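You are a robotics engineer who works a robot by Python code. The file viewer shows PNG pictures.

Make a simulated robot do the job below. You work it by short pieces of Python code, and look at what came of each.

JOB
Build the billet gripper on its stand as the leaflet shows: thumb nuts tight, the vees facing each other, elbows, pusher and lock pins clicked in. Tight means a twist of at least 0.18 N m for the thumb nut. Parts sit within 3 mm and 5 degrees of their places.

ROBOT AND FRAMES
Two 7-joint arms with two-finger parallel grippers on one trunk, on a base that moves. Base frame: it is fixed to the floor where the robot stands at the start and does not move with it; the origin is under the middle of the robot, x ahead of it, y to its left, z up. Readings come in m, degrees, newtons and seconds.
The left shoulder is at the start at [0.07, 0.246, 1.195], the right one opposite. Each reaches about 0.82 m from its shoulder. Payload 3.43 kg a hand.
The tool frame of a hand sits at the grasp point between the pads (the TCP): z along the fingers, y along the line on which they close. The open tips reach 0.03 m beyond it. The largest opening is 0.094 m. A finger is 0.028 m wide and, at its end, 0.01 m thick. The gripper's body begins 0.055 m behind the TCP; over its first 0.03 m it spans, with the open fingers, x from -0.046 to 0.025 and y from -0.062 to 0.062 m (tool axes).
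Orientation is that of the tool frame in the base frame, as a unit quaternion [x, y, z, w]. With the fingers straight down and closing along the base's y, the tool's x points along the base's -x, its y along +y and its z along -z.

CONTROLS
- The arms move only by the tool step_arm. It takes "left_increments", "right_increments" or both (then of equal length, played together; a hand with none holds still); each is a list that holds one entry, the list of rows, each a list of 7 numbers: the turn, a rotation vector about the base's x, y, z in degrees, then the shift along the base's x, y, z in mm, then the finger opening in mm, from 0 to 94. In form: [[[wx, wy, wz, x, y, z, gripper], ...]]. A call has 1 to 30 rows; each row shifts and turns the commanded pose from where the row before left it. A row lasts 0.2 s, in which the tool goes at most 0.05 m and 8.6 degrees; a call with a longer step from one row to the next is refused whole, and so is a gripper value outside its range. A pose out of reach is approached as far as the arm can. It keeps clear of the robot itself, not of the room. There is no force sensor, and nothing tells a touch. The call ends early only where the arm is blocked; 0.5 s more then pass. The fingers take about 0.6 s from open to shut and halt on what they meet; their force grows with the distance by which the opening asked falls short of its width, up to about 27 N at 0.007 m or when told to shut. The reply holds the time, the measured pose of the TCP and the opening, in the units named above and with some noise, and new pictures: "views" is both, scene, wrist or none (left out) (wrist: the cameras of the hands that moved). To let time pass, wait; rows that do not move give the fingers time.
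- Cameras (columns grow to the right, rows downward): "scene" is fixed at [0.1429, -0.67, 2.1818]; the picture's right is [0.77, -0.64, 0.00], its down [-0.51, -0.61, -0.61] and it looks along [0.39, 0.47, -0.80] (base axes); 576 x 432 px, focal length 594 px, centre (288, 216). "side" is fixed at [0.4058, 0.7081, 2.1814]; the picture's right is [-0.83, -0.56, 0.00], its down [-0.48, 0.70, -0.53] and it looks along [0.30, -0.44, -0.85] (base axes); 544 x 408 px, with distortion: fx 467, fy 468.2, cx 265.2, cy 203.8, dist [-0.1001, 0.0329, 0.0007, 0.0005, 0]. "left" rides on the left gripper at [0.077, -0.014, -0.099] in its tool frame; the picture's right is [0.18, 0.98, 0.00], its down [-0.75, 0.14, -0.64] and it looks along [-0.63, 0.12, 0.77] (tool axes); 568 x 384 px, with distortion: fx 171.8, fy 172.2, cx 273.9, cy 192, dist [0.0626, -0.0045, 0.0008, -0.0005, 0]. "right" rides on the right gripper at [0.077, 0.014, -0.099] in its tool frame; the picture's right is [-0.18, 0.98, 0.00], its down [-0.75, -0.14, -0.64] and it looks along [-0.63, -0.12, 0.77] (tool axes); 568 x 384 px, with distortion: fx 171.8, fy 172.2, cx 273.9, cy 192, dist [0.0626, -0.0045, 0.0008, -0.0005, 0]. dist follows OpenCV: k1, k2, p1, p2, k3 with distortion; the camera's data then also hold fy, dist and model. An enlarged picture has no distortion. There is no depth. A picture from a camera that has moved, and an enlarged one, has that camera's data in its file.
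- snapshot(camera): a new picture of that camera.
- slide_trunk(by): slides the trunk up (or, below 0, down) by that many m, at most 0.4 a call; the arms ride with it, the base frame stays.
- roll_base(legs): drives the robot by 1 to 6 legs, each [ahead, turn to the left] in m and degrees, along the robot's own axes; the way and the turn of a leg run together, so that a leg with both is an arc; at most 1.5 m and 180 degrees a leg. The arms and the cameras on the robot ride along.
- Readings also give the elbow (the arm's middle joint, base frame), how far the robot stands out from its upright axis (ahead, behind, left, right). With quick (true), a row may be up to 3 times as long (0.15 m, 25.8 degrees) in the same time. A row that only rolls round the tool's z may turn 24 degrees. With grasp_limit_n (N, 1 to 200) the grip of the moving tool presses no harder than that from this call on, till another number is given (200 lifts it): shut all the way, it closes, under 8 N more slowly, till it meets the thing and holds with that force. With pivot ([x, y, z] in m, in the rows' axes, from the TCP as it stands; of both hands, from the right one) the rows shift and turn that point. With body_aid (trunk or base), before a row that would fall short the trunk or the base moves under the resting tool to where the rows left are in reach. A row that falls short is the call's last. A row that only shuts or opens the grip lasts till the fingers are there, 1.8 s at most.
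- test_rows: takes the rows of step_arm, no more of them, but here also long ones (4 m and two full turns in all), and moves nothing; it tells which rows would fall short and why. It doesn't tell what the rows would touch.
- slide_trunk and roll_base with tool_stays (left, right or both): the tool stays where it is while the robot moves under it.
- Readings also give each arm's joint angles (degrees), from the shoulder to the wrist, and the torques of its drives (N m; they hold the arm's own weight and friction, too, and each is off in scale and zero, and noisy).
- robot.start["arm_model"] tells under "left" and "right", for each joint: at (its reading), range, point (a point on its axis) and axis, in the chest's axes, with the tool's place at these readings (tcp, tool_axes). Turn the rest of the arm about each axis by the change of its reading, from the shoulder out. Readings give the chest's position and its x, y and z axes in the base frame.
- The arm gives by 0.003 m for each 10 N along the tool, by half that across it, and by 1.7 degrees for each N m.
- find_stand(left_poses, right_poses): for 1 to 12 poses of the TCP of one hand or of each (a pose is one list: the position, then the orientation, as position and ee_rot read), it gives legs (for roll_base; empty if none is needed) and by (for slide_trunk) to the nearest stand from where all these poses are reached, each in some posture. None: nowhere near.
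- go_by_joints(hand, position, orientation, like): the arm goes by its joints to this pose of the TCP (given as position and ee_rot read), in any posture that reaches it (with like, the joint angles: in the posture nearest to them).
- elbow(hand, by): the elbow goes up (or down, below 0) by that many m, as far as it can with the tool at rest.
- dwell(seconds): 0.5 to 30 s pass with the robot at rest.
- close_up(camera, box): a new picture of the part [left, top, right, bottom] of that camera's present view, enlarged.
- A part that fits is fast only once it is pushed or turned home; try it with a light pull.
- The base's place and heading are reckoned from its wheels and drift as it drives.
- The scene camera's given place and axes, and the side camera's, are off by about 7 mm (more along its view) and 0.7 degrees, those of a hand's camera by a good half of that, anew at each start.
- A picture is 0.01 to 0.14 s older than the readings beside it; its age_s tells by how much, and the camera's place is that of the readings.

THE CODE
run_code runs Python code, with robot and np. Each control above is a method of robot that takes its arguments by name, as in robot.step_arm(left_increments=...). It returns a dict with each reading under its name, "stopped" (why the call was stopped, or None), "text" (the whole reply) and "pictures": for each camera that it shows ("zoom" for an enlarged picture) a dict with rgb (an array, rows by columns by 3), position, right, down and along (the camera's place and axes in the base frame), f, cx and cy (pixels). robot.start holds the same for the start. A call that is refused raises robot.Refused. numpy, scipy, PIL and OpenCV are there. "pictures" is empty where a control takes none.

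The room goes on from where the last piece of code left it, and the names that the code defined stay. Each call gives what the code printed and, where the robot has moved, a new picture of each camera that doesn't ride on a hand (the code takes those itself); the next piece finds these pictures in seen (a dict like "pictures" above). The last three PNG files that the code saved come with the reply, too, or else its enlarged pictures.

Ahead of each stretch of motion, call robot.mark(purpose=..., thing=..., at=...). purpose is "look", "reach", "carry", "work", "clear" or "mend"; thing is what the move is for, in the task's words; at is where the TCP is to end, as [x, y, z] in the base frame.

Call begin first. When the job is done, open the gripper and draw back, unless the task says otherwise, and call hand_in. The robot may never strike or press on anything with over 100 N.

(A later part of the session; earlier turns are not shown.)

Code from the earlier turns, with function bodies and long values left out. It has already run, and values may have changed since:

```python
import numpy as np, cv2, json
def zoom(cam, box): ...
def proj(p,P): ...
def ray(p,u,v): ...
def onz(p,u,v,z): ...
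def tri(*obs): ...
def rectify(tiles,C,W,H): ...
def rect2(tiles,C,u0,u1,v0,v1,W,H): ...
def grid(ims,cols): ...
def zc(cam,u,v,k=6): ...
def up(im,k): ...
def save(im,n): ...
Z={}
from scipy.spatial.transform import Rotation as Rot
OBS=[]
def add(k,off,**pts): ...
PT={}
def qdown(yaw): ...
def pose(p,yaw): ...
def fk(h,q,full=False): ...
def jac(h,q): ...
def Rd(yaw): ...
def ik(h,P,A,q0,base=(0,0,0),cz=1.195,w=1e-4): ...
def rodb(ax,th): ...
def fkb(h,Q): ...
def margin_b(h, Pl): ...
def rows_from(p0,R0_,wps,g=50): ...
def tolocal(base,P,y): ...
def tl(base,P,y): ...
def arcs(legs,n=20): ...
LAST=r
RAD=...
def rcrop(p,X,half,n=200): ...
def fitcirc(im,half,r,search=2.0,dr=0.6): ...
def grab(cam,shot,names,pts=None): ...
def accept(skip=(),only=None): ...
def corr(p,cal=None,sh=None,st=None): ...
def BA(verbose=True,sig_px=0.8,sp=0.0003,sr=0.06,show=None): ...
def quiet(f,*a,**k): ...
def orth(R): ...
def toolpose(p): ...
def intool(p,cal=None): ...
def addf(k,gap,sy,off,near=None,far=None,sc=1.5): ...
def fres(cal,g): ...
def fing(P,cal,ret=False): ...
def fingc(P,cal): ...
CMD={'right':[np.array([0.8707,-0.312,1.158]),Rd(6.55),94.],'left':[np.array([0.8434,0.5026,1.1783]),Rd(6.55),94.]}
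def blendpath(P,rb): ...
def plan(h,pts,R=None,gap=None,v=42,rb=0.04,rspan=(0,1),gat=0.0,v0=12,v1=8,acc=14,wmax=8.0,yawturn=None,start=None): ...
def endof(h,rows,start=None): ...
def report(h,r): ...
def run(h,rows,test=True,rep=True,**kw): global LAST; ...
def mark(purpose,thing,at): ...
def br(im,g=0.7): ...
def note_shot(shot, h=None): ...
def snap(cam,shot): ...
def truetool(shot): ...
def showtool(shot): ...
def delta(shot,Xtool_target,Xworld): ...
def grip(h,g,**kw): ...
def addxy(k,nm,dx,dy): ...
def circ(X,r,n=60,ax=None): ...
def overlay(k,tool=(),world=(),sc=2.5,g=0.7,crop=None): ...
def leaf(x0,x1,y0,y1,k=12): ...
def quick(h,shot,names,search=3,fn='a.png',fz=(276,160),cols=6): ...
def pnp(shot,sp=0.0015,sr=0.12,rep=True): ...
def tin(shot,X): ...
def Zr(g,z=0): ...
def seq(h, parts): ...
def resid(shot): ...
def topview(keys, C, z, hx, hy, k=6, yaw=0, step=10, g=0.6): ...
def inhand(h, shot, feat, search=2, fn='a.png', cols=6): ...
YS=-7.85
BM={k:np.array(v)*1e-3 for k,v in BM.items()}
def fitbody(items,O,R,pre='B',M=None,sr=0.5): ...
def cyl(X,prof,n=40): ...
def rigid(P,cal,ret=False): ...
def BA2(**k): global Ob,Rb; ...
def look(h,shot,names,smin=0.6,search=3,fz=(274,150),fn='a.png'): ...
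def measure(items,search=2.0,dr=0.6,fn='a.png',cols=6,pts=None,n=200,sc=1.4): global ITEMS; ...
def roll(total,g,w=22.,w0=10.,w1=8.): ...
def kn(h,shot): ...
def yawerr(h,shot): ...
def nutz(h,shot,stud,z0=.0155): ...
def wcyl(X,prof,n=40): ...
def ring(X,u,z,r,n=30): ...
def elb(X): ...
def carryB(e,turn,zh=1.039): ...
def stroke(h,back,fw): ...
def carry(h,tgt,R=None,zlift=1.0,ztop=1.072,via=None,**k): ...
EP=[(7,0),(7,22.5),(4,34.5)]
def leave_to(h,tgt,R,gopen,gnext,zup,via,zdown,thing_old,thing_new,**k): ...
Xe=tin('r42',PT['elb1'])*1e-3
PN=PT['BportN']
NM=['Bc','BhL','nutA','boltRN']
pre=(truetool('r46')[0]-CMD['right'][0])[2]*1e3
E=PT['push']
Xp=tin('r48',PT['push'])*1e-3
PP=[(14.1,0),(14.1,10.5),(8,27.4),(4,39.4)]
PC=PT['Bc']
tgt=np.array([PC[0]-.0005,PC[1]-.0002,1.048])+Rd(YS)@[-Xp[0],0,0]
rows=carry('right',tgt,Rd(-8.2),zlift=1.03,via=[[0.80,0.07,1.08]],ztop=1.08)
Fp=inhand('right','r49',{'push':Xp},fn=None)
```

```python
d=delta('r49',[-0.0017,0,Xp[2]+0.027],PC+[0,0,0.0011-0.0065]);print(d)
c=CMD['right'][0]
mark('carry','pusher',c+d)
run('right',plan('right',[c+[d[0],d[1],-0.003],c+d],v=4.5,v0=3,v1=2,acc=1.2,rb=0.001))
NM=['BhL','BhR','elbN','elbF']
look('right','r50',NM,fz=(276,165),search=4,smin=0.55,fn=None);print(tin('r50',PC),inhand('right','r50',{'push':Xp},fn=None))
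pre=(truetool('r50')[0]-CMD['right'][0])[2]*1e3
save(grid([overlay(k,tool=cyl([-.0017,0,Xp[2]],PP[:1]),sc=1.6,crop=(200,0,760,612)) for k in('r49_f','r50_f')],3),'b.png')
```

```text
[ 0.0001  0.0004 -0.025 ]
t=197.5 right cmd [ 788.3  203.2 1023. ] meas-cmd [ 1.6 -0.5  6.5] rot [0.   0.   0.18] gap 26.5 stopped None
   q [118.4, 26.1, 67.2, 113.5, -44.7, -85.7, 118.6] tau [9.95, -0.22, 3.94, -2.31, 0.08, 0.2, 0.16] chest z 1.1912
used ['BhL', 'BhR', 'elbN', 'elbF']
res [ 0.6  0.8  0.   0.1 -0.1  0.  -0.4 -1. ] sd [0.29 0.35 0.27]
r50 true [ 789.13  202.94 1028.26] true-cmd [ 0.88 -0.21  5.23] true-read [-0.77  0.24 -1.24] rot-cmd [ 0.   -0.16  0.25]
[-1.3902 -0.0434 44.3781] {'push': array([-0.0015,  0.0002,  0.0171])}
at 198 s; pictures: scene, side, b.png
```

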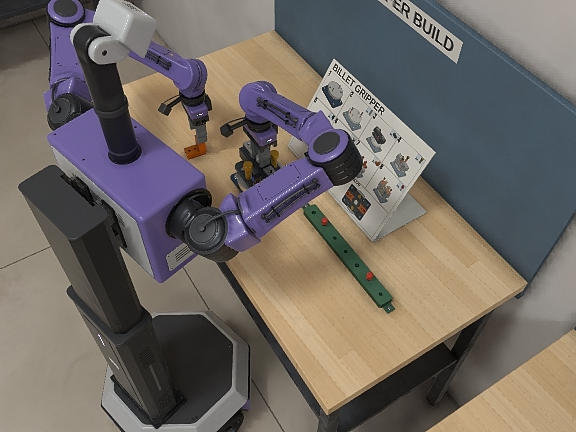

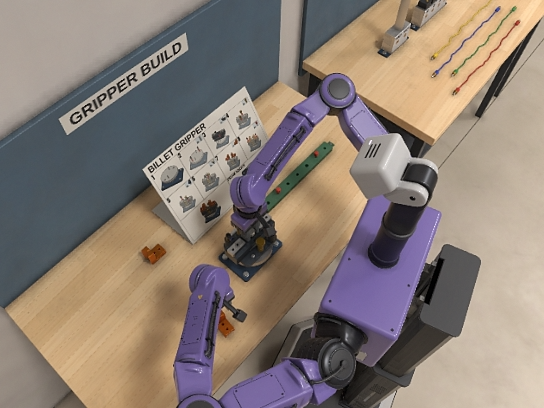

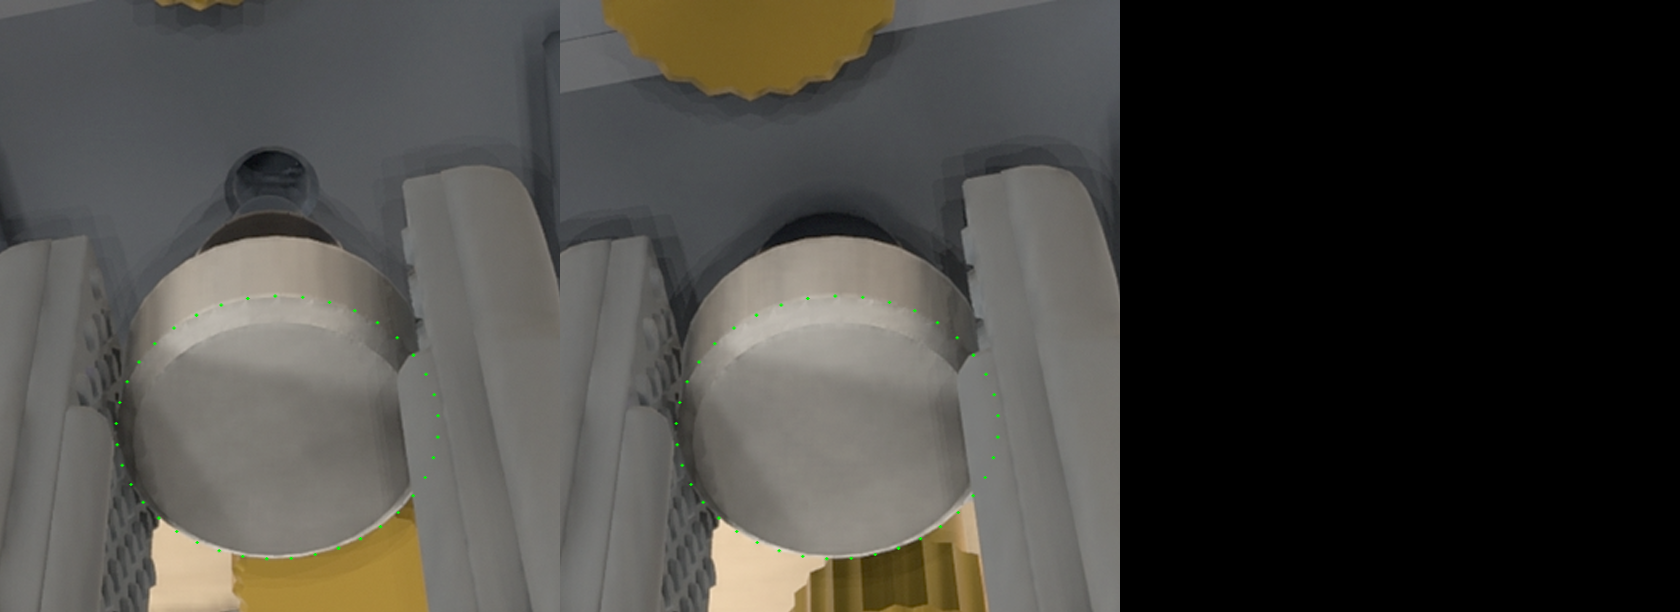

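```python
mark('work','pusher',CMD['right'][0]+[0,0,.007])
run('right',[Zr(0,-1.3),Zr(0,0)],test=False)
run('right',[Zr(0,(pre+1.3+1.9)/2)]*2,test=False)
look('right','r51',NM,fz=(276,165),search=4,smin=0.55,fn=None);print(tin('r51',PC),inhand('right','r51',{'push':Xp},fn=None))
save(grid([overlay(k,tool=cyl([-.0017,0,Xp[2]],PP[:1]),sc=1.6,crop=(200,0,760,612)) for k in('r50_f','r51_f')],2),'b.png')
```

```text
t=198.0 right cmd [ 788.3  203.2 1021.7] meas-cmd [ 1.6 -0.5  7.8] rot [-0.01 -0.11  0.06] gap 26.5 stopped None
   q [118.4, 26.1, 67.2, 113.5, -44.7, -85.8, 118.7] tau [9.2, -1.52, 3.07, -2.13, 0.23, 0.38, 0.11] chest z 1.1911
t=198.8 right cmd [ 788.3  203.2 1030.2] meas-cmd [ 1.7 -0.5 -0.7] rot [0.   0.   0.18] gap 26.5 stopped None
   q [118.8, 26.1, 67.1, 113.7, -44.5, -85.6, 118.6] tau [16.64, 1.93, 8.58, -4.47, -0.02, 0.09, 0.1] chest z 1.1896
used ['BhL', 'BhR', 'elbN', 'elbF']
res [ 0.5  0.7  0.1  0.  -0.1  0.  -0.3 -0.8] sd [0.29 0.35 0.27]
r51 true [ 789.17  202.94 1028.32] true-cmd [ 0.92 -0.21 -1.85] true-read [-0.83  0.24 -1.18] rot-cmd [-0.03 -0.09  0.21]
[-1.4028 -0.0181 44.4282] {'push': array([-0.0015,  0.0002,  0.0171])}
at 199 s; pictures: scene, side, b.png
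```

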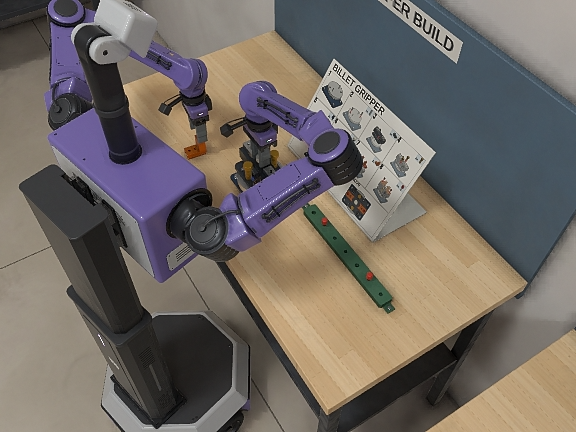

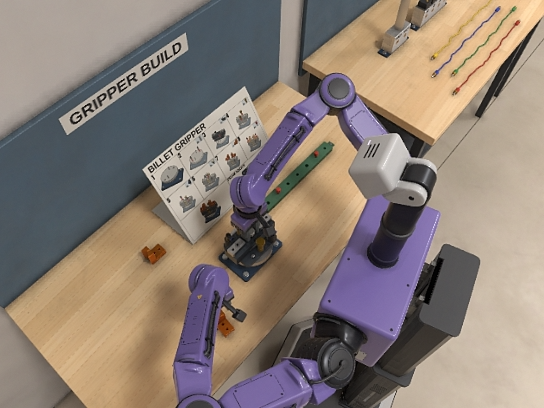

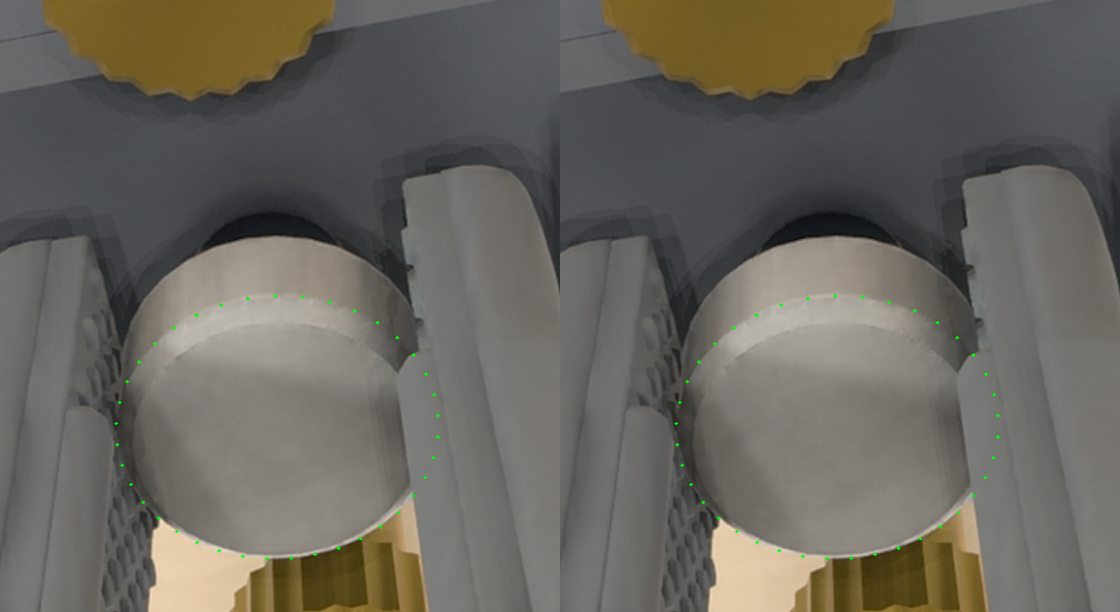

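```python
OBS[:]=[o for o in OBS if Z[o[0]]['shot'] not in('r50','r51')]
E=PT['red2'];tgt=E+[0,0,0.016+0.022]
leave_to('right',tgt,Rd(82),38,30,1.07,[[0.79,0.03,1.06]],1.0,'pusher','lock pin')
look('right','r52',['red2','red1','scr1','scr2'],fz=(276,165),smin=0.55);print(tin('r52',PT['red2']))
PT['pushT']=PT['Bc']+[0,0,.0273];RAD['pushT']=14.1
for cam,sh,uv in(('side','d',(250,238)),('scene','s',(260,168))):
    z=zc(cam,*uv);z['cam']=cam;z['shot']=sh;Z[sh+'_asm4']=z
RAD.update(BpL=2.9,BpR=2.9)
measure([(k,n) for k in('d_asm4','s_asm4') for n in('pushT','elbN','BpL','BpR')],search=2,dr=0,fn='b.png',cols=4)
save(grid([up(br(Z[k]['rgb']),1.5) for k in('d_asm4','s_asm4')],2),'c.png')
```

```text
t=203.9 right cmd [ 804.5 -212.7  956.9] meas-cmd [ 0.3 -0.7 -0.6] rot [-0.25 -0.06  0.13] gap 29.7 stopped None
   q [113.3, 101.7, 61.5, 119.7, -63.3, -106.1, -22.7] tau [7.18, -4.25, 8.68, -0.48, -0.03, -0.01, 0.02] chest z 1.1901
used ['red2', 'scr2']
res [ 0.1 -0.   0.   0. ] sd [0.36 0.38 0.4 ]
r52 true [ 804.71 -213.38  956.62] true-cmd [ 0.26 -0.69 -0.32] true-read [-0.09  0.02  0.32] rot-cmd [-0.21 -0.    0.14]
[-0.7878  0.3719 37.6742]
0 d_asm4 pushT 0.32 -0.21 r 14.1 s 1.27
1 d_asm4 elbN 0.11 0.11 r 7.0 s 0.58
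2 d_asm4 BpL 0.06 0.35 r 2.9 s 0.8
3 d_asm4 BpR 0.2 -0.31 r 2.9 s 0.79
4 s_asm4 pushT 0.27 0.42 r 14.1 s 1.2
5 s_asm4 elbN 0.43 0.09 r 7.0 s 0.44
6 s_asm4 BpL 0.08 0.37 r 2.9 s 0.81
7 s_asm4 BpR 0.06 -0.12 r 2.9 s 0.82
at 204 s; pictures: scene, side, a.png, b.png, c.png
```

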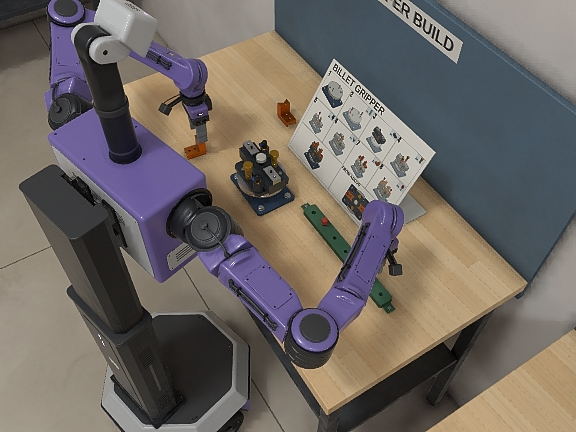

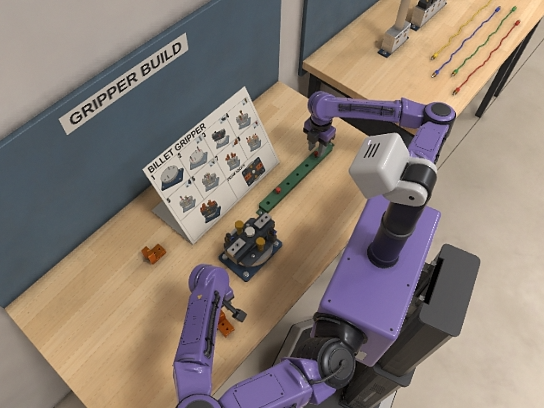

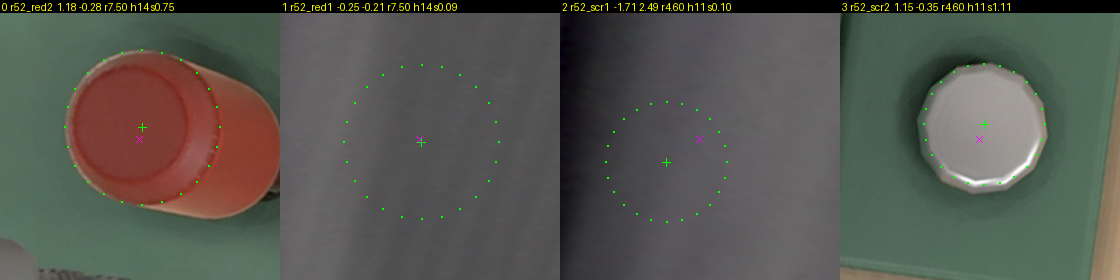

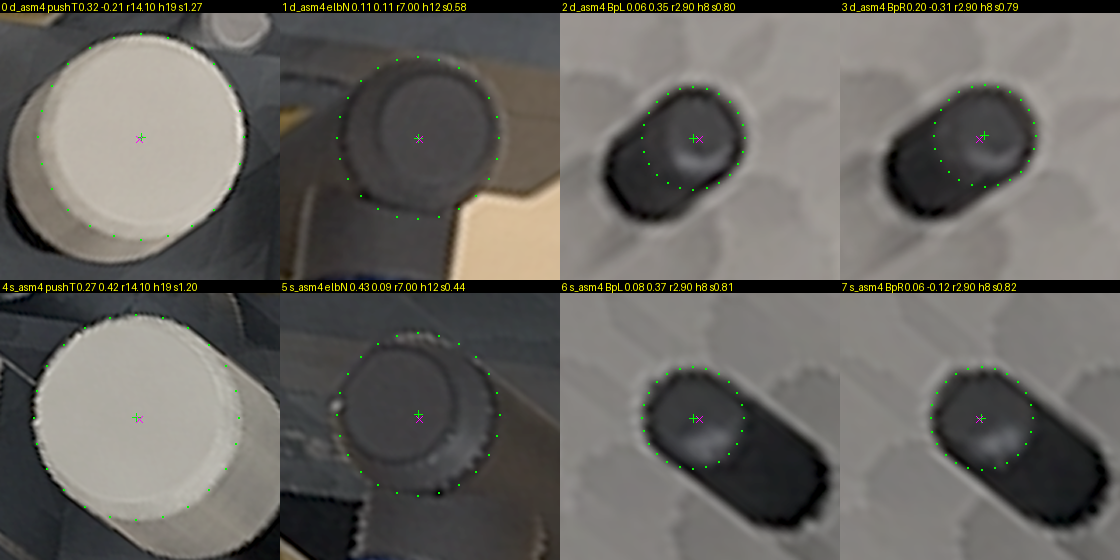

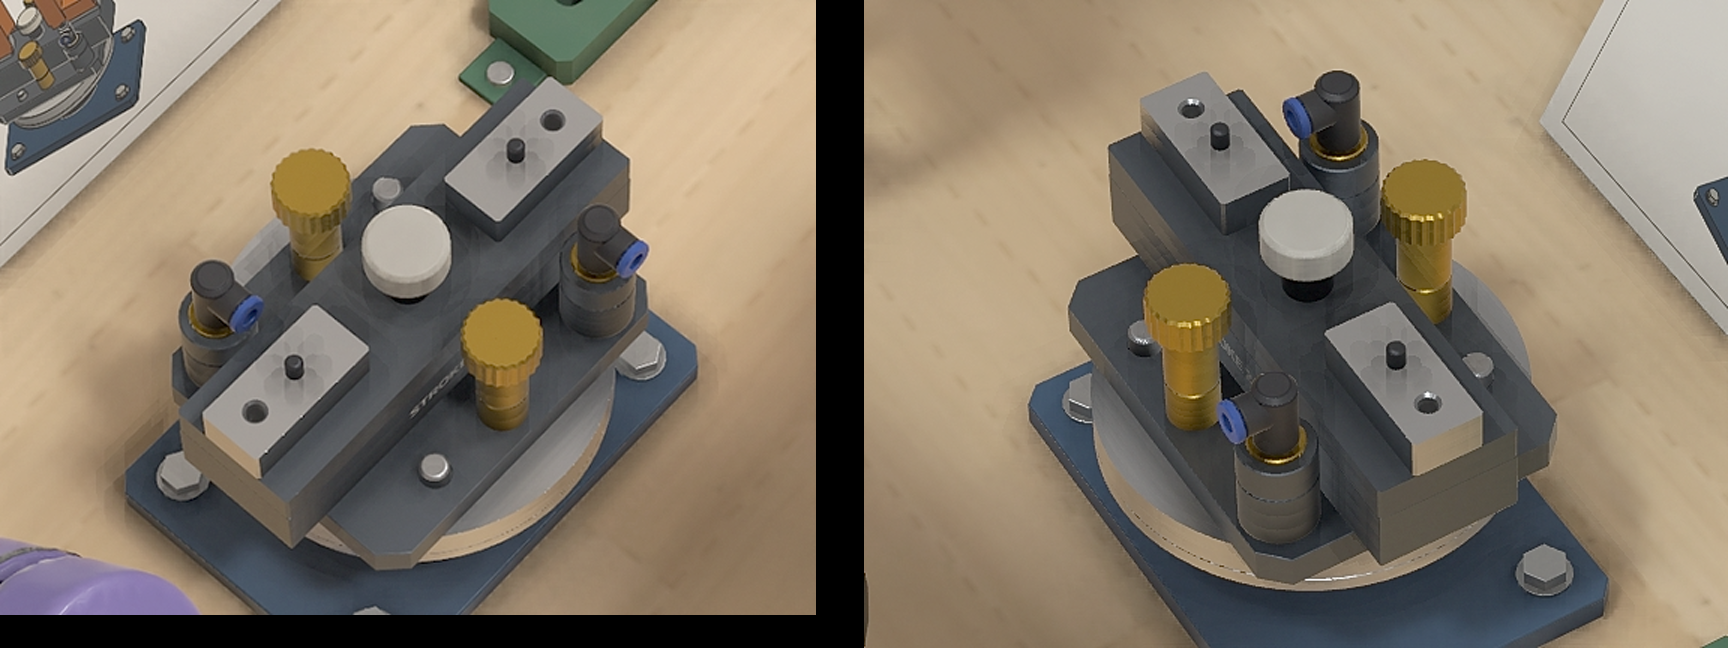

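```python
accept(only=(0,2,3,4,6,7));BM['pL'][1]=.05205;BM['pR'][1]=-.05205
def addpx(k,sc,**pts):
    for n,(u,v) in pts.items():
        OBS[:]=[o for o in OBS if not(Z[o[0]]['shot']==Z[k]['shot'] and o[1]==n)];OBS.append((k,n,(u+.5)/sc-.5,(v+.5)/sc-.5))
addpx('l15_f',2.5,j1d=(514,445),j1a=(1044,540),j1c=(475,724),j1b=(967,804))
measure([('l15_j1o','j1o'),('l15_j1i','j1i')],search=1.5,dr=0,fn=None);accept()
BA2(show=('j','pushT','nut','elb','Bp'));showtool('l15');resid('l15')
h1=np.degrees(np.arctan2(*(PT['j1i']-PT['j1o'])[1::-1]));w2=(PT['j1a']+PT['j1b']-PT['j1c']-PT['j1d']);h1b=np.degrees(np.arctan2(w2[1],w2[0]))-90;print(h1,h1b)
Rj=Rot.from_euler('z',h1b,degrees=True).as_matrix()
for n in('j1o','j1a','j1b','j1c','j1d'):print(n,np.round(Rj.T@(PT[n]-PT['j1i'])*1e3,1))
def box(X,R,u0,u1,v0,v1,z,n=12):
    c=np.array([[u0,v0,z],[u1,v0,z],[u1,v1,z],[u0,v1,z],[u0,v0,z]])*1e-3
    return np.concatenate([np.linspace(c[i],c[i+1],n) for i in range(4)])@R.T+X
W=[box(PT['j1i'],Rj,-30,28,-17,17,-18.5),box(PT['j1i'],Rj,-30,8,-17,17,0),box(PT['j1i'],Rj,-30,8,-12.3,12.3,-12)]
save(grid([overlay('d_jaw1',world=W,sc=4,crop=(400,500,1200,1350)),overlay('s_jaw1',world=W,sc=4,crop=(750,250,1550,1100))],2),'b.png')
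z=zc('left',275,100);z['cam']='left';z['shot']='l15';Z['l15_g']=z
save(grid([overlay('l2_j1o',world=W,sc=1.5),up(br(Z['s_jaw2']['rgb'][110:330,200:400]),3.5)],2),'a.png')
```

```text
0 l15_j1o j1o 0.04 -0.58 r 4.15 s 0.61
1 l15_j1i j1i 0.15 -0.47 r 4.15 s 0.66
rms 0.38 249
scene [-3.3   7.54 -1.7 ] [ 0.09  0.5  -0.42] sd [2.33 2.37 1.57]
side [-1.62  1.16  5.89] [-0.22  0.46  0.31] sd [2.02 2.16 1.6 ]
left [-0.15 -1.11 -7.25] [ 0.06 -0.29  0.05] sd [0.36 0.44 0.62]
right [-2.9  -2.45 -5.01] [-0.23 -0.03  0.25] sd [0.18 0.34 0.57]
BpL [ 797.7  254.3 1005.9] [0.4 0.3 0.7]
BpR [ 783.4  151.2 1005.9] [0.4 0.3 0.7]
BportF [835.7 244.9 984. ] [0.4 0.3 0.7]
BportN [745.3 160.5 983.9] [0.4 0.3 0.6]
elb1 [824.9 -63.8 917.8] [0.4 0.3 0.7]
elb2 [ 797.7 -262.2  917.8] [0.4 0.4 0.7]
elbF [ 835.8  245.  1006.9] [0.5 0.4 0.8]
elbN [ 745.4  160.5 1006.4] [0.4 0.4 0.8]
j1a [735.9 452.  935.4] [0.6 0.5 0.9]
j1b [755.4 446.8 934.9] [0.6 0.5 0.9]
j1c [746.8 414.3 934.8] [0.6 0.5 0.8]
j1d [727.4 419.6 934.7] [0.6 0.5 0.9]
j1i [723.5 437.8 897.4] [0.5 0.5 0.8]
j1o [706.1 442.5 897.4] [0.5 0.5 0.8]
j2a [1013.3  406.2  935.8] [0.8 0.6 1.1]
j2b [1046.7  402.5  935. ] [0.8 0.6 1. ]
j2c [1043.5  383.1  934.8] [0.8 0.6 1. ]
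j2o [1023.3  359.4  897.4] [0.7 0.6 0.8]
nut1 [668.4 364.  932.5] [0.5 0.5 0.7]
nut2 [ 608.6 -293.1  932.5] [0.5 0.5 0.7]
nutA [ 750.3  208.6 1004.2] [0.4 0.3 0.7]
nutB [ 831.2  197.6 1004.6] [0.5 0.4 0.9]
pushT [ 790.6  202.7 1011.7] [0.5 0.4 0.8]
l0 [ 0.12  0.04 -0.12] [ 0.02  0.   -0.01]
l1 [-0.57  0.23 -0.24] [ 0.02  0.04 -0.02]
l15 [ 0.25  0.38 -1.03] [-0.03  0.02  0.06]
l2 [-1.58 -1.43 -0.54] [-0.07 -0.01 -0.04]
l3 [-0.56 -0.13 -0.16] [0.03 0.1  0.05]
l5 [-1.34 -1.11 -1.73] [-0.    0.01 -0.04]
r0 [-0.12 -0.1   0.03] [0.01 0.01 0.02]
r1 [0.49 0.15 0.06] [-0.02 -0.04  0.05]
r10 [1.16 0.08 0.67] [ 0.   -0.03 -0.1 ]
r11 [ 0.09 -0.38 -0.23] [ 0.01 -0.   -0.03]
r14 [0.8  0.82 0.81] [ 0.02 -0.04 -0.02]
r16 [ 0.43  0.42 -0.86] [-0.06  0.02  0.01]
r17 [0.22 0.51 0.22] [ 0.01 -0.   -0.01]
r19 [-0.96  1.38  0.16] [-0.1   0.04  0.11]
r2 [-0.18 -0.69  0.74] [-0.05 -0.01  0.  ]
r22 [-0.52  0.32 -0.36] [-0.02  0.03  0.05]
r34 [0.86 0.25 0.68] [-0.01 -0.02 -0.01]
r36 [ 0.34 -1.06 -0.14] [-0.07  0.01 -0.01]
r37 [ 0.79 -0.02  1.13] [0.01 0.   0.03]
r4 [ 0.21  0.09 -0.63] [0.07 0.01 0.01]
r41 [0.88 0.17 0.38] [ 0.01 -0.03 -0.05]
r43 [0.17 1.28 0.21] [ 0.03  0.04 -0.06]
r48 [-0.19 -0.68 -0.42] [0.03 0.01 0.01]
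r49 [-0.08 -0.65 -0.34] [-0.03  0.02  0.02]
r5 [1.45 0.35 1.07] [-0.04 -0.04  0.  ]
r52 [-1.05  0.38 -0.13] [0.01 0.02 0.02]
r6 [-1.25 -0.33  1.17] [ 0.05  0.03 -0.  ]
r7 [ 0.48 -0.41  0.17] [ 0.04 -0.   -0.11]
r8 [ 0.3  -0.1   0.43] [ 0.01 -0.01 -0.03]
r9 [-0.89  0.2  -1.08] [-0.01 -0.07 -0.06]
st 0 [ 0.46 -4.25 -0.06] [ 0.02  0.   -0.21]
body [790.5314 202.7189 939.5673] [ 0.      0.     -7.9464]
l15 true [740.57 433.07 980.04] true-cmd [-0.99 -0.25 -0.68] true-read [-0.83 -0.43 -0.16] rot-cmd [-0.2  -0.11 -0.06]
   boltLN [-0.18  0.11]
   j1d [-0.12 -0.14]
   j1a [-0.11  0.05]
   j1c [ 0.11 -0.  ]
   j1b [0.16 0.1 ]
   j1o [ 0.05 -0.04]
   j1i [0.05 0.  ]
-14.973237870512497 -14.739823532766081
j1o [-18.    0.1   0. ]
j1a [ 8.4 16.9 37.9]
j1b [28.7 16.8 37.5]
j1c [ 28.6 -16.9  37.4]
j1d [  8.5 -16.6  37.2]
at 204 s; pictures: b.png, a.png
```

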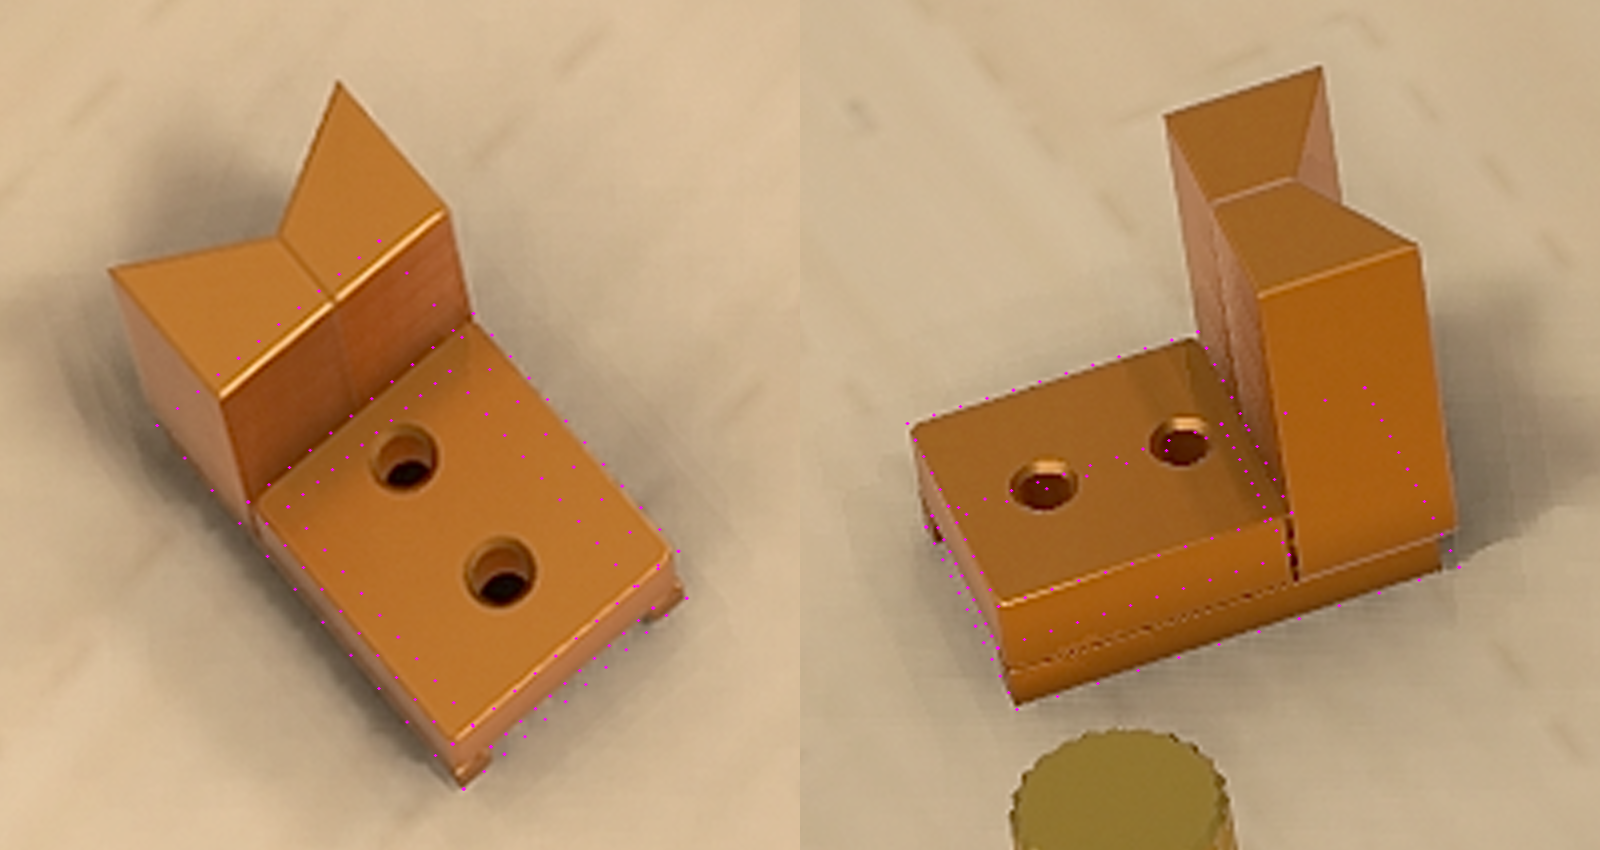

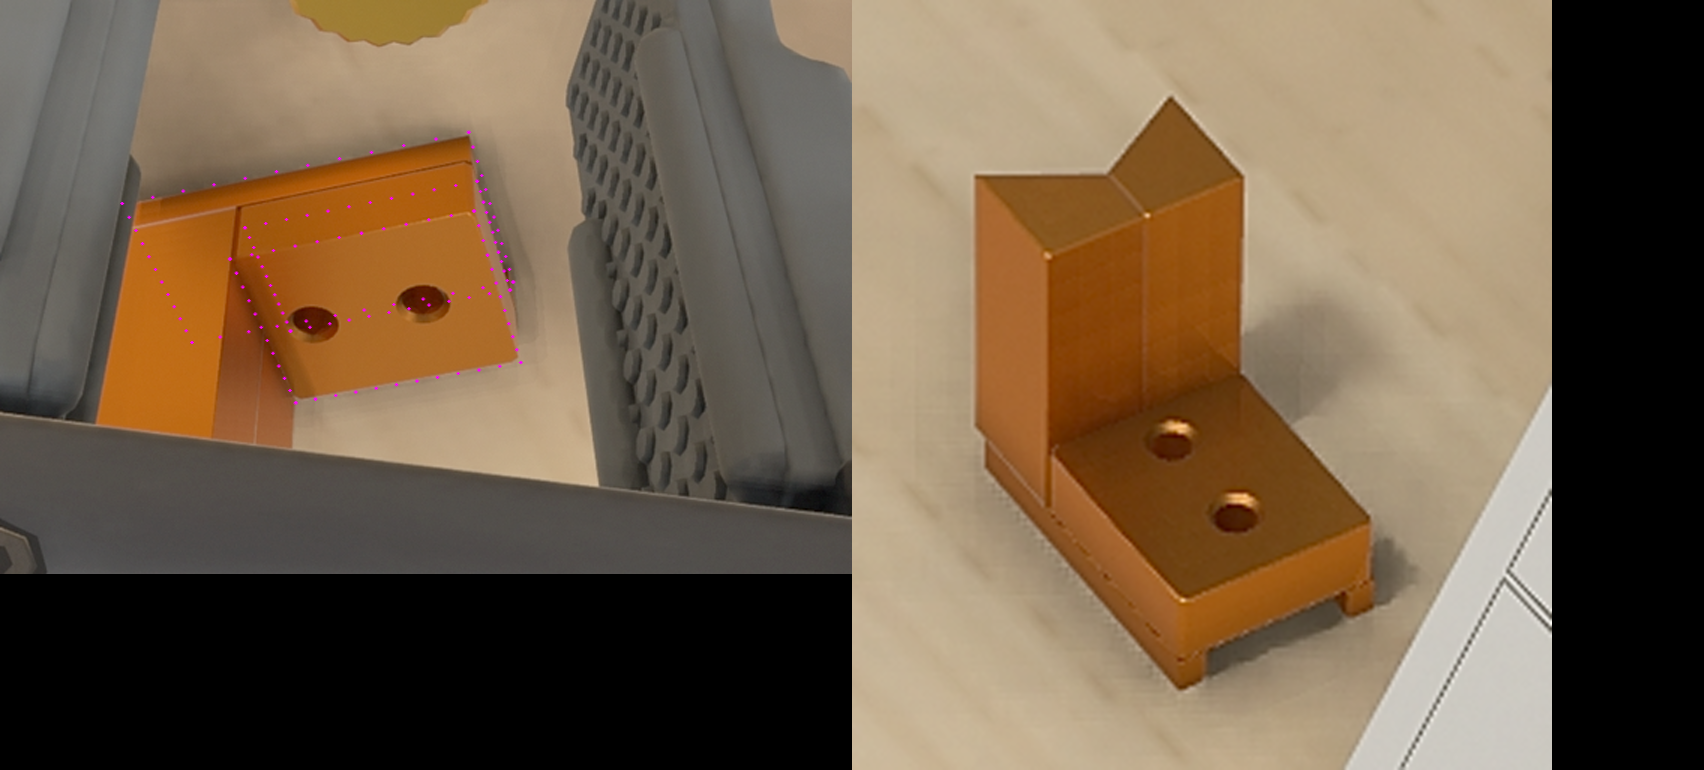

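```python
look('left','l16',['j1o','j1i','boltLN'],fz=(272,150),smin=0.5,fn=None)
HJ1=-14.8;JT=np.array([0.016,0,0.0475])
P,A=truetool('l16');yaw_true=np.degrees(np.arctan2(-A[1,0],-A[0,0]));dy=HJ1-yaw_true;print(yaw_true,dy)
d=delta('l16',JT,PT['j1i']);print(d)
c=CMD['left'][0]
mark('reach','jaw',c+d)
run('left',plan('left',[c+[d[0],d[1],-0.014],c+d],Rot.from_euler('z',dy,degrees=True).as_matrix()@CMD['left'][1],v=12,v0=5,v1=3,acc=4,rb=0.006))
look('left','l17',['j1o','j1i','boltLN'],fz=(272,150),smin=0.5);print(tin('l17',PT['j1i']),tin('l17',PT['j1o']))
save(up(br(Z['l17_f']['rgb']),2),'b.png')
```

```text
used ['j1o', 'j1i', 'boltLN']
res [-0.  -0.1 -0.1 -0.2  0.2  0.3] sd [0.4  0.41 0.53]
l16 true [740.36 433.31 980.38] true-cmd [-1.2  -0.02 -0.34] true-read [-0.24  1.61 -0.72] rot-cmd [-0.16 -0.13 -0.12]
-14.800108081924021 0.00010808192402045336
[-0.0015  0.0006 -0.0354]
t=205.5 left cmd [740.  433.9 945.3] meas-cmd [-0.  -0.8 -0.4] rot [-0.13 -0.1  -0.14] gap 52.3 stopped None
   q [119.6, 55.7, 48.5, 130.5, -65.1, -79.4, 69.5] tau [11.74, -2.73, 7.02, -0.26, -0.09, -0.05, -0.04] chest z 1.1901
used ['j1o', 'j1i', 'boltLN']
res [ 0.2 -0.1 -0.2 -0.   0.1  0.1] sd [0.35 0.35 0.48]
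l17 true [739.15 433.53 945.81] true-cmd [-0.87 -0.38  0.49] true-read [-0.85  0.43  0.91] rot-cmd [-0.13 -0.09 -0.07]
[16.3701  0.2659 48.3397] [34.3847  0.3344 48.2981]
at 205 s; pictures: scene, side, a.png, b.png
```

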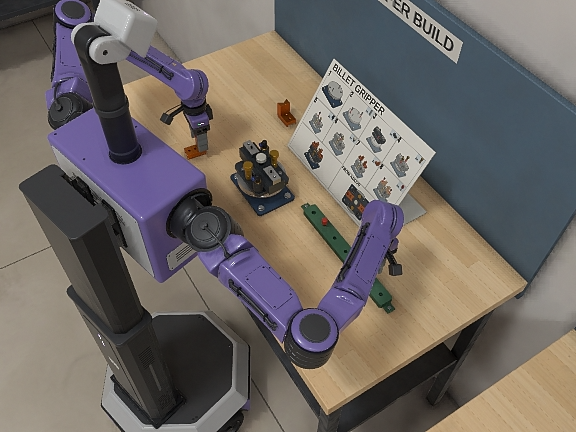

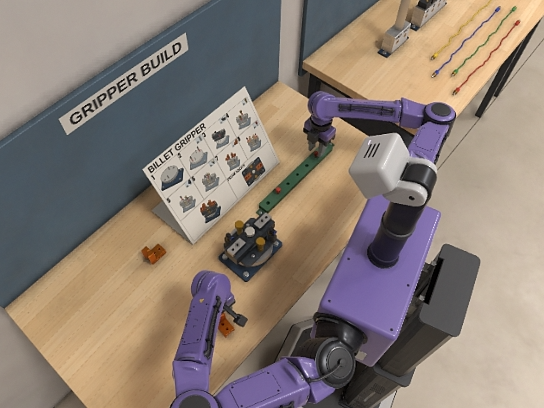

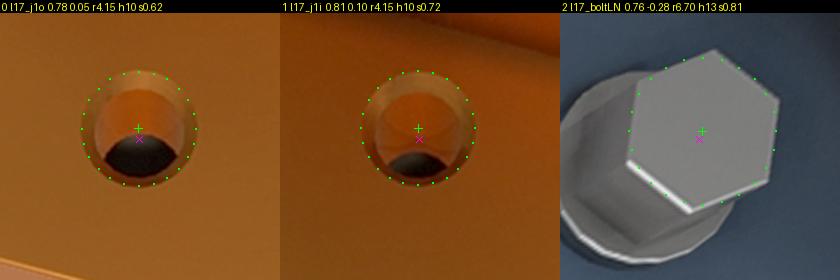

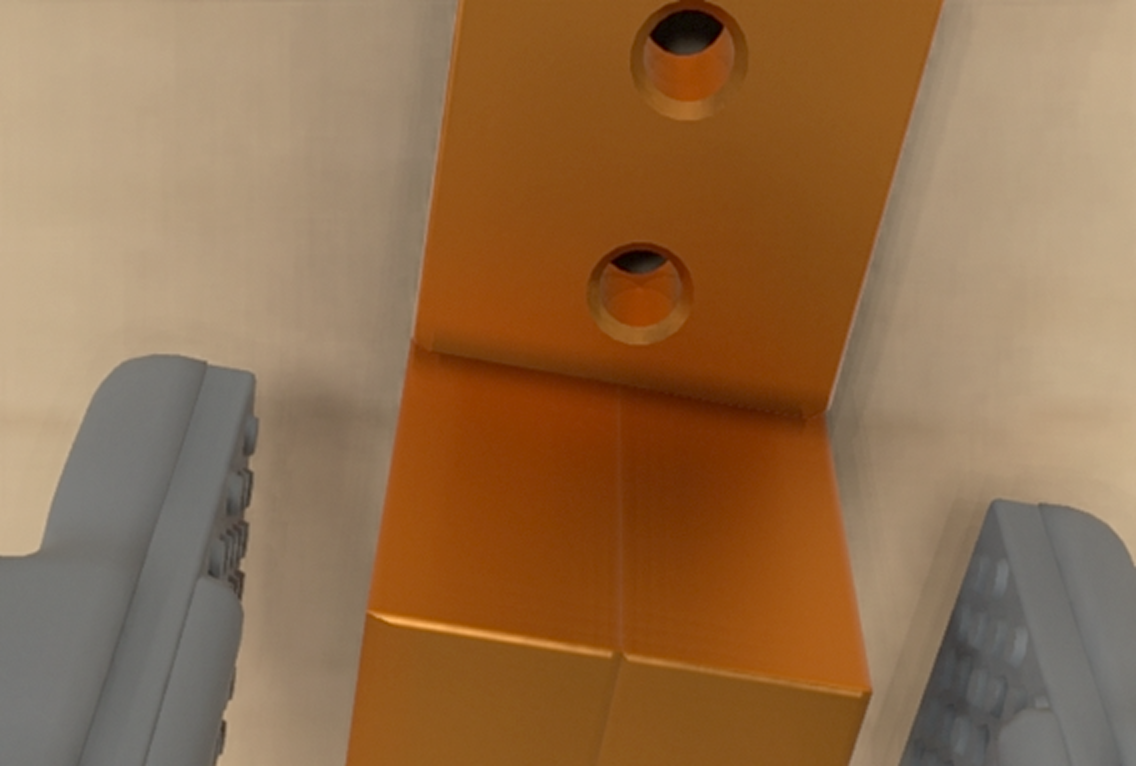

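```python
Ji=tin('l17',PT['j1i'])*1e-3;Jo=tin('l17',PT['j1o'])*1e-3
grip('left',0)
assert 0.030<LAST['left_finger_gap']<0.036
F=inhand('left','l18',{'j1i':Ji,'j1o':Jo},fn=None);print(F)
YB=-7.95
Rt=Rd(YB-90+0.1);tgt=PT['BpL']-Rt@[F['j1i'][0],0,0];tgt[2]=0.9992+0.012+Ji[2]+0.0135;tgt[:2]+=[.0007,.0003]
rows=carry('left',tgt,Rt,zlift=1.06,ztop=1.105)
print(len(rows),tgt)
mark('carry','jaw',tgt-[0,0,.0135])
run('left',rows)
look('left','l19',['BhL','BhR','BpR','elbF','elbN','nutA','nutB','pushT','boltLN','boltLF','dA'][:-1],fz=(272,125),search=3.5,smin=0.56)
F2=inhand('left','l19',{'j1i':Ji,'j1o':Jo},fn=None);print(F2,tin('l19',PT['BpL']),tin('l19',PT['BhL']))
save(up(br(Z['l19']['rgb']),2),'b.png')
```

```text
t=206.0 left cmd [740.  433.9 945.3] meas-cmd [-0.  -0.9 -0.7] rot [-0.13 -0.1  -0.14] gap 33.3 stopped None
   q [119.6, 55.7, 48.5, 130.5, -65.2, -79.4, 69.5] tau [12.62, -2.22, 7.45, -0.66, -0.12, -0.02, -0.06] chest z 1.1901
{'j1i': array([0.0162, 0.0001, 0.0483]), 'j1o': array([0.0342, 0.0001, 0.0483])}
17 [0.7962 0.2386 1.073 ]
t=209.8 left cmd [ 796.2  238.6 1073. ] meas-cmd [-0.7 -1.7 -0.9] rot [ 0.41  0.05 -0.02] gap 33.4 stopped None
   q [115.0, 19.7, 77.3, 104.4, -38.3, -97.5, 5.6] tau [15.62, 1.8, 8.54, -3.19, -0.16, 0.0, -0.02] chest z 1.1898
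used ['BhR', 'BpR', 'elbF', 'boltLN']
res [ 0.3  0.   0.1 -0.2  0.1 -0.4 -0.4  0.7] sd [0.46 0.42 0.39]
l19 true [ 794.68  237.26 1072.35] true-cmd [-1.54 -1.3  -0.69] true-read [-0.82  0.36  0.25] rot-cmd [0.34 0.04 0.1 ]
{'j1i': array([0.0162, 0.0001, 0.0483]), 'j1o': array([0.0343, 0.0001, 0.0483])} [16.8917  0.8295 66.5827] [34.764   0.873  74.5381]
at 210 s; pictures: scene, side, a.png, b.png
```

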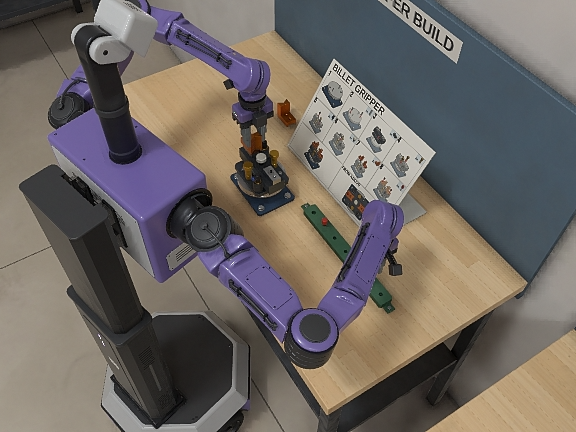

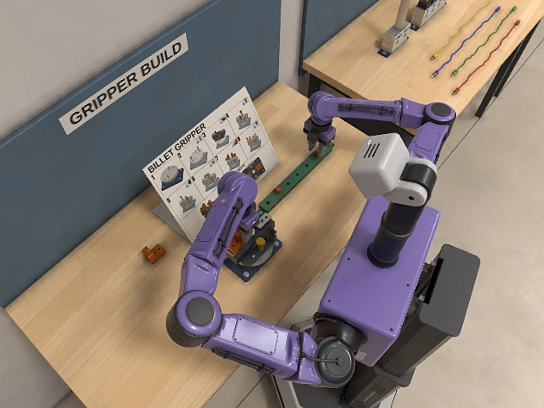

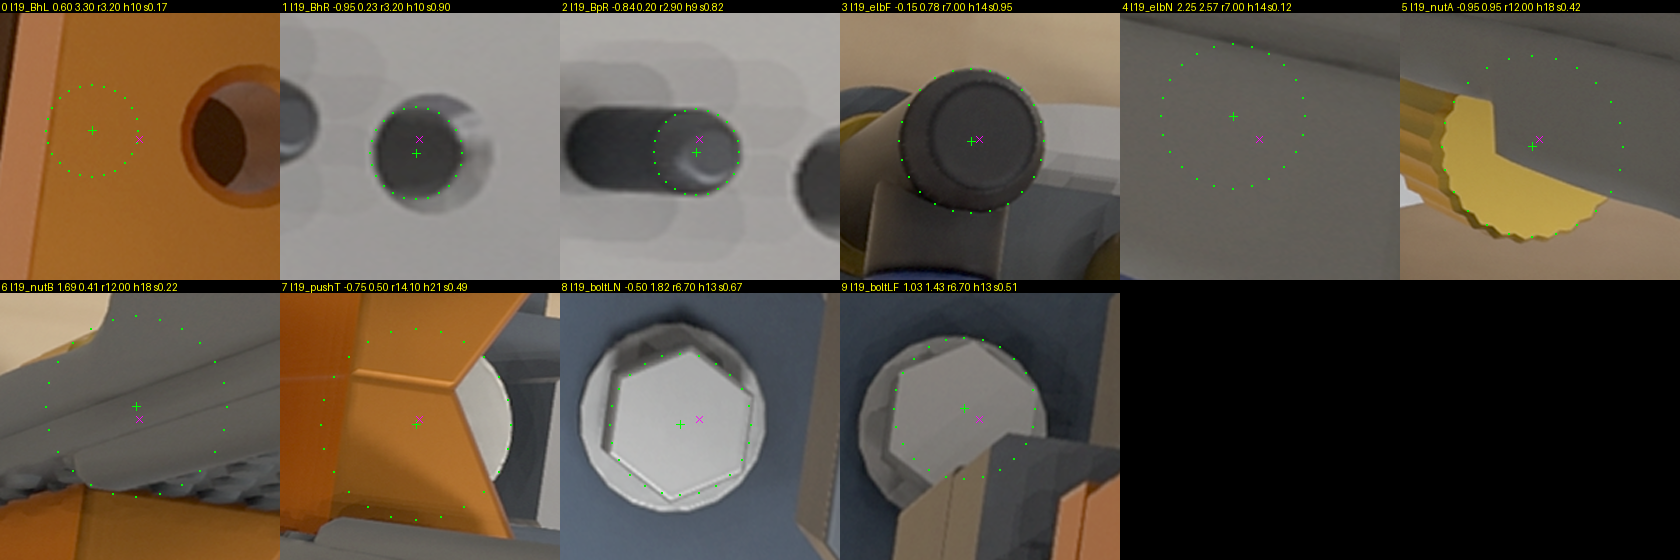

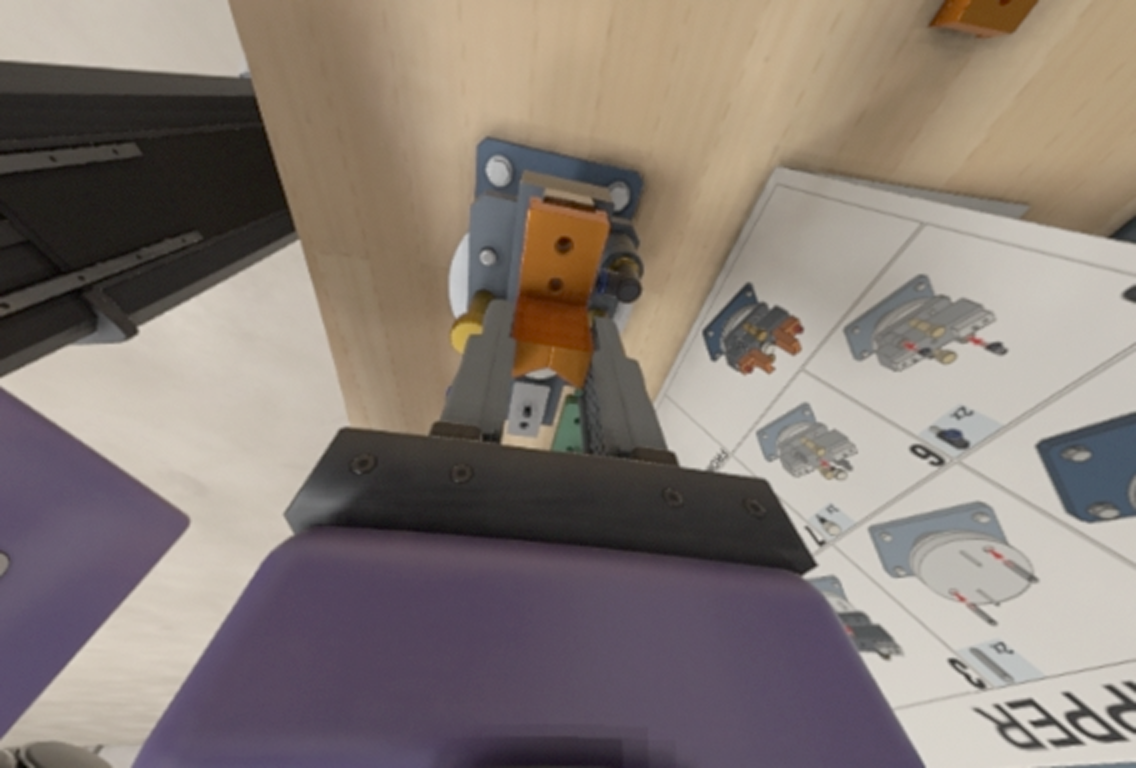

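```python
X=PT['BpL'].copy();X[2]=PT['BhL'][2]+0.00115-0.0022
d=delta('l19',[F2['j1i'][0],F2['j1i'][1],Ji[2]+0.012],X);print(d)
c=CMD['left'][0]
mark('carry','jaw',c+d)
run('left',plan('left',[c+[d[0],d[1],-0.003],c+d],v=3.5,v0=3,v1=2,acc=1,rb=0.001))
look('left','l20',['BhR','BpR','elbF','boltLN'],fz=(272,135),search=3.5,smin=0.56,fn=None)
F3=inhand('left','l20',{'j1i':Ji,'j1o':Jo},fn=None);print(F3,tin('l20',PT['BpL']),tin('l20',PT['BhL']))
z=zc('scene',260,160)
save(grid([up(br(Z['l20_f']['rgb']),1.5),up(br(z['rgb']),1.4)],2),'b.png')
```

```text
[ 0.0008  0.0006 -0.0151]
t=211.6 left cmd [ 797.1  239.2 1057.9] meas-cmd [-1.  -0.7  0.3] rot [-0.09 -0.08 -0.02] gap 33.4 stopped None
   q [113.8, 20.1, 76.4, 105.0, -40.6, -95.6, 5.0] tau [13.95, 1.33, 5.64, -1.92, -0.34, -0.57, 0.12] chest z 1.1908
used ['BhR', 'BpR', 'elbF', 'boltLN']
res [ 0.2  0.2 -0.1 -0.1  0.2 -0.3 -0.3  0.3] sd [0.44 0.38 0.35]
l20 true [ 795.64  238.33 1059.47] true-cmd [-1.42 -0.83  1.57] true-read [-0.46 -0.17  1.27] rot-cmd [-0.05  0.05  0.17]
{'j1i': array([0.0162, 0.0001, 0.0483]), 'j1o': array([0.0343, 0.0001, 0.0483])} [16.1365 -0.016  53.5856] [34.0613  0.0445 61.4219]
at 212 s; pictures: scene, side, b.png
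```

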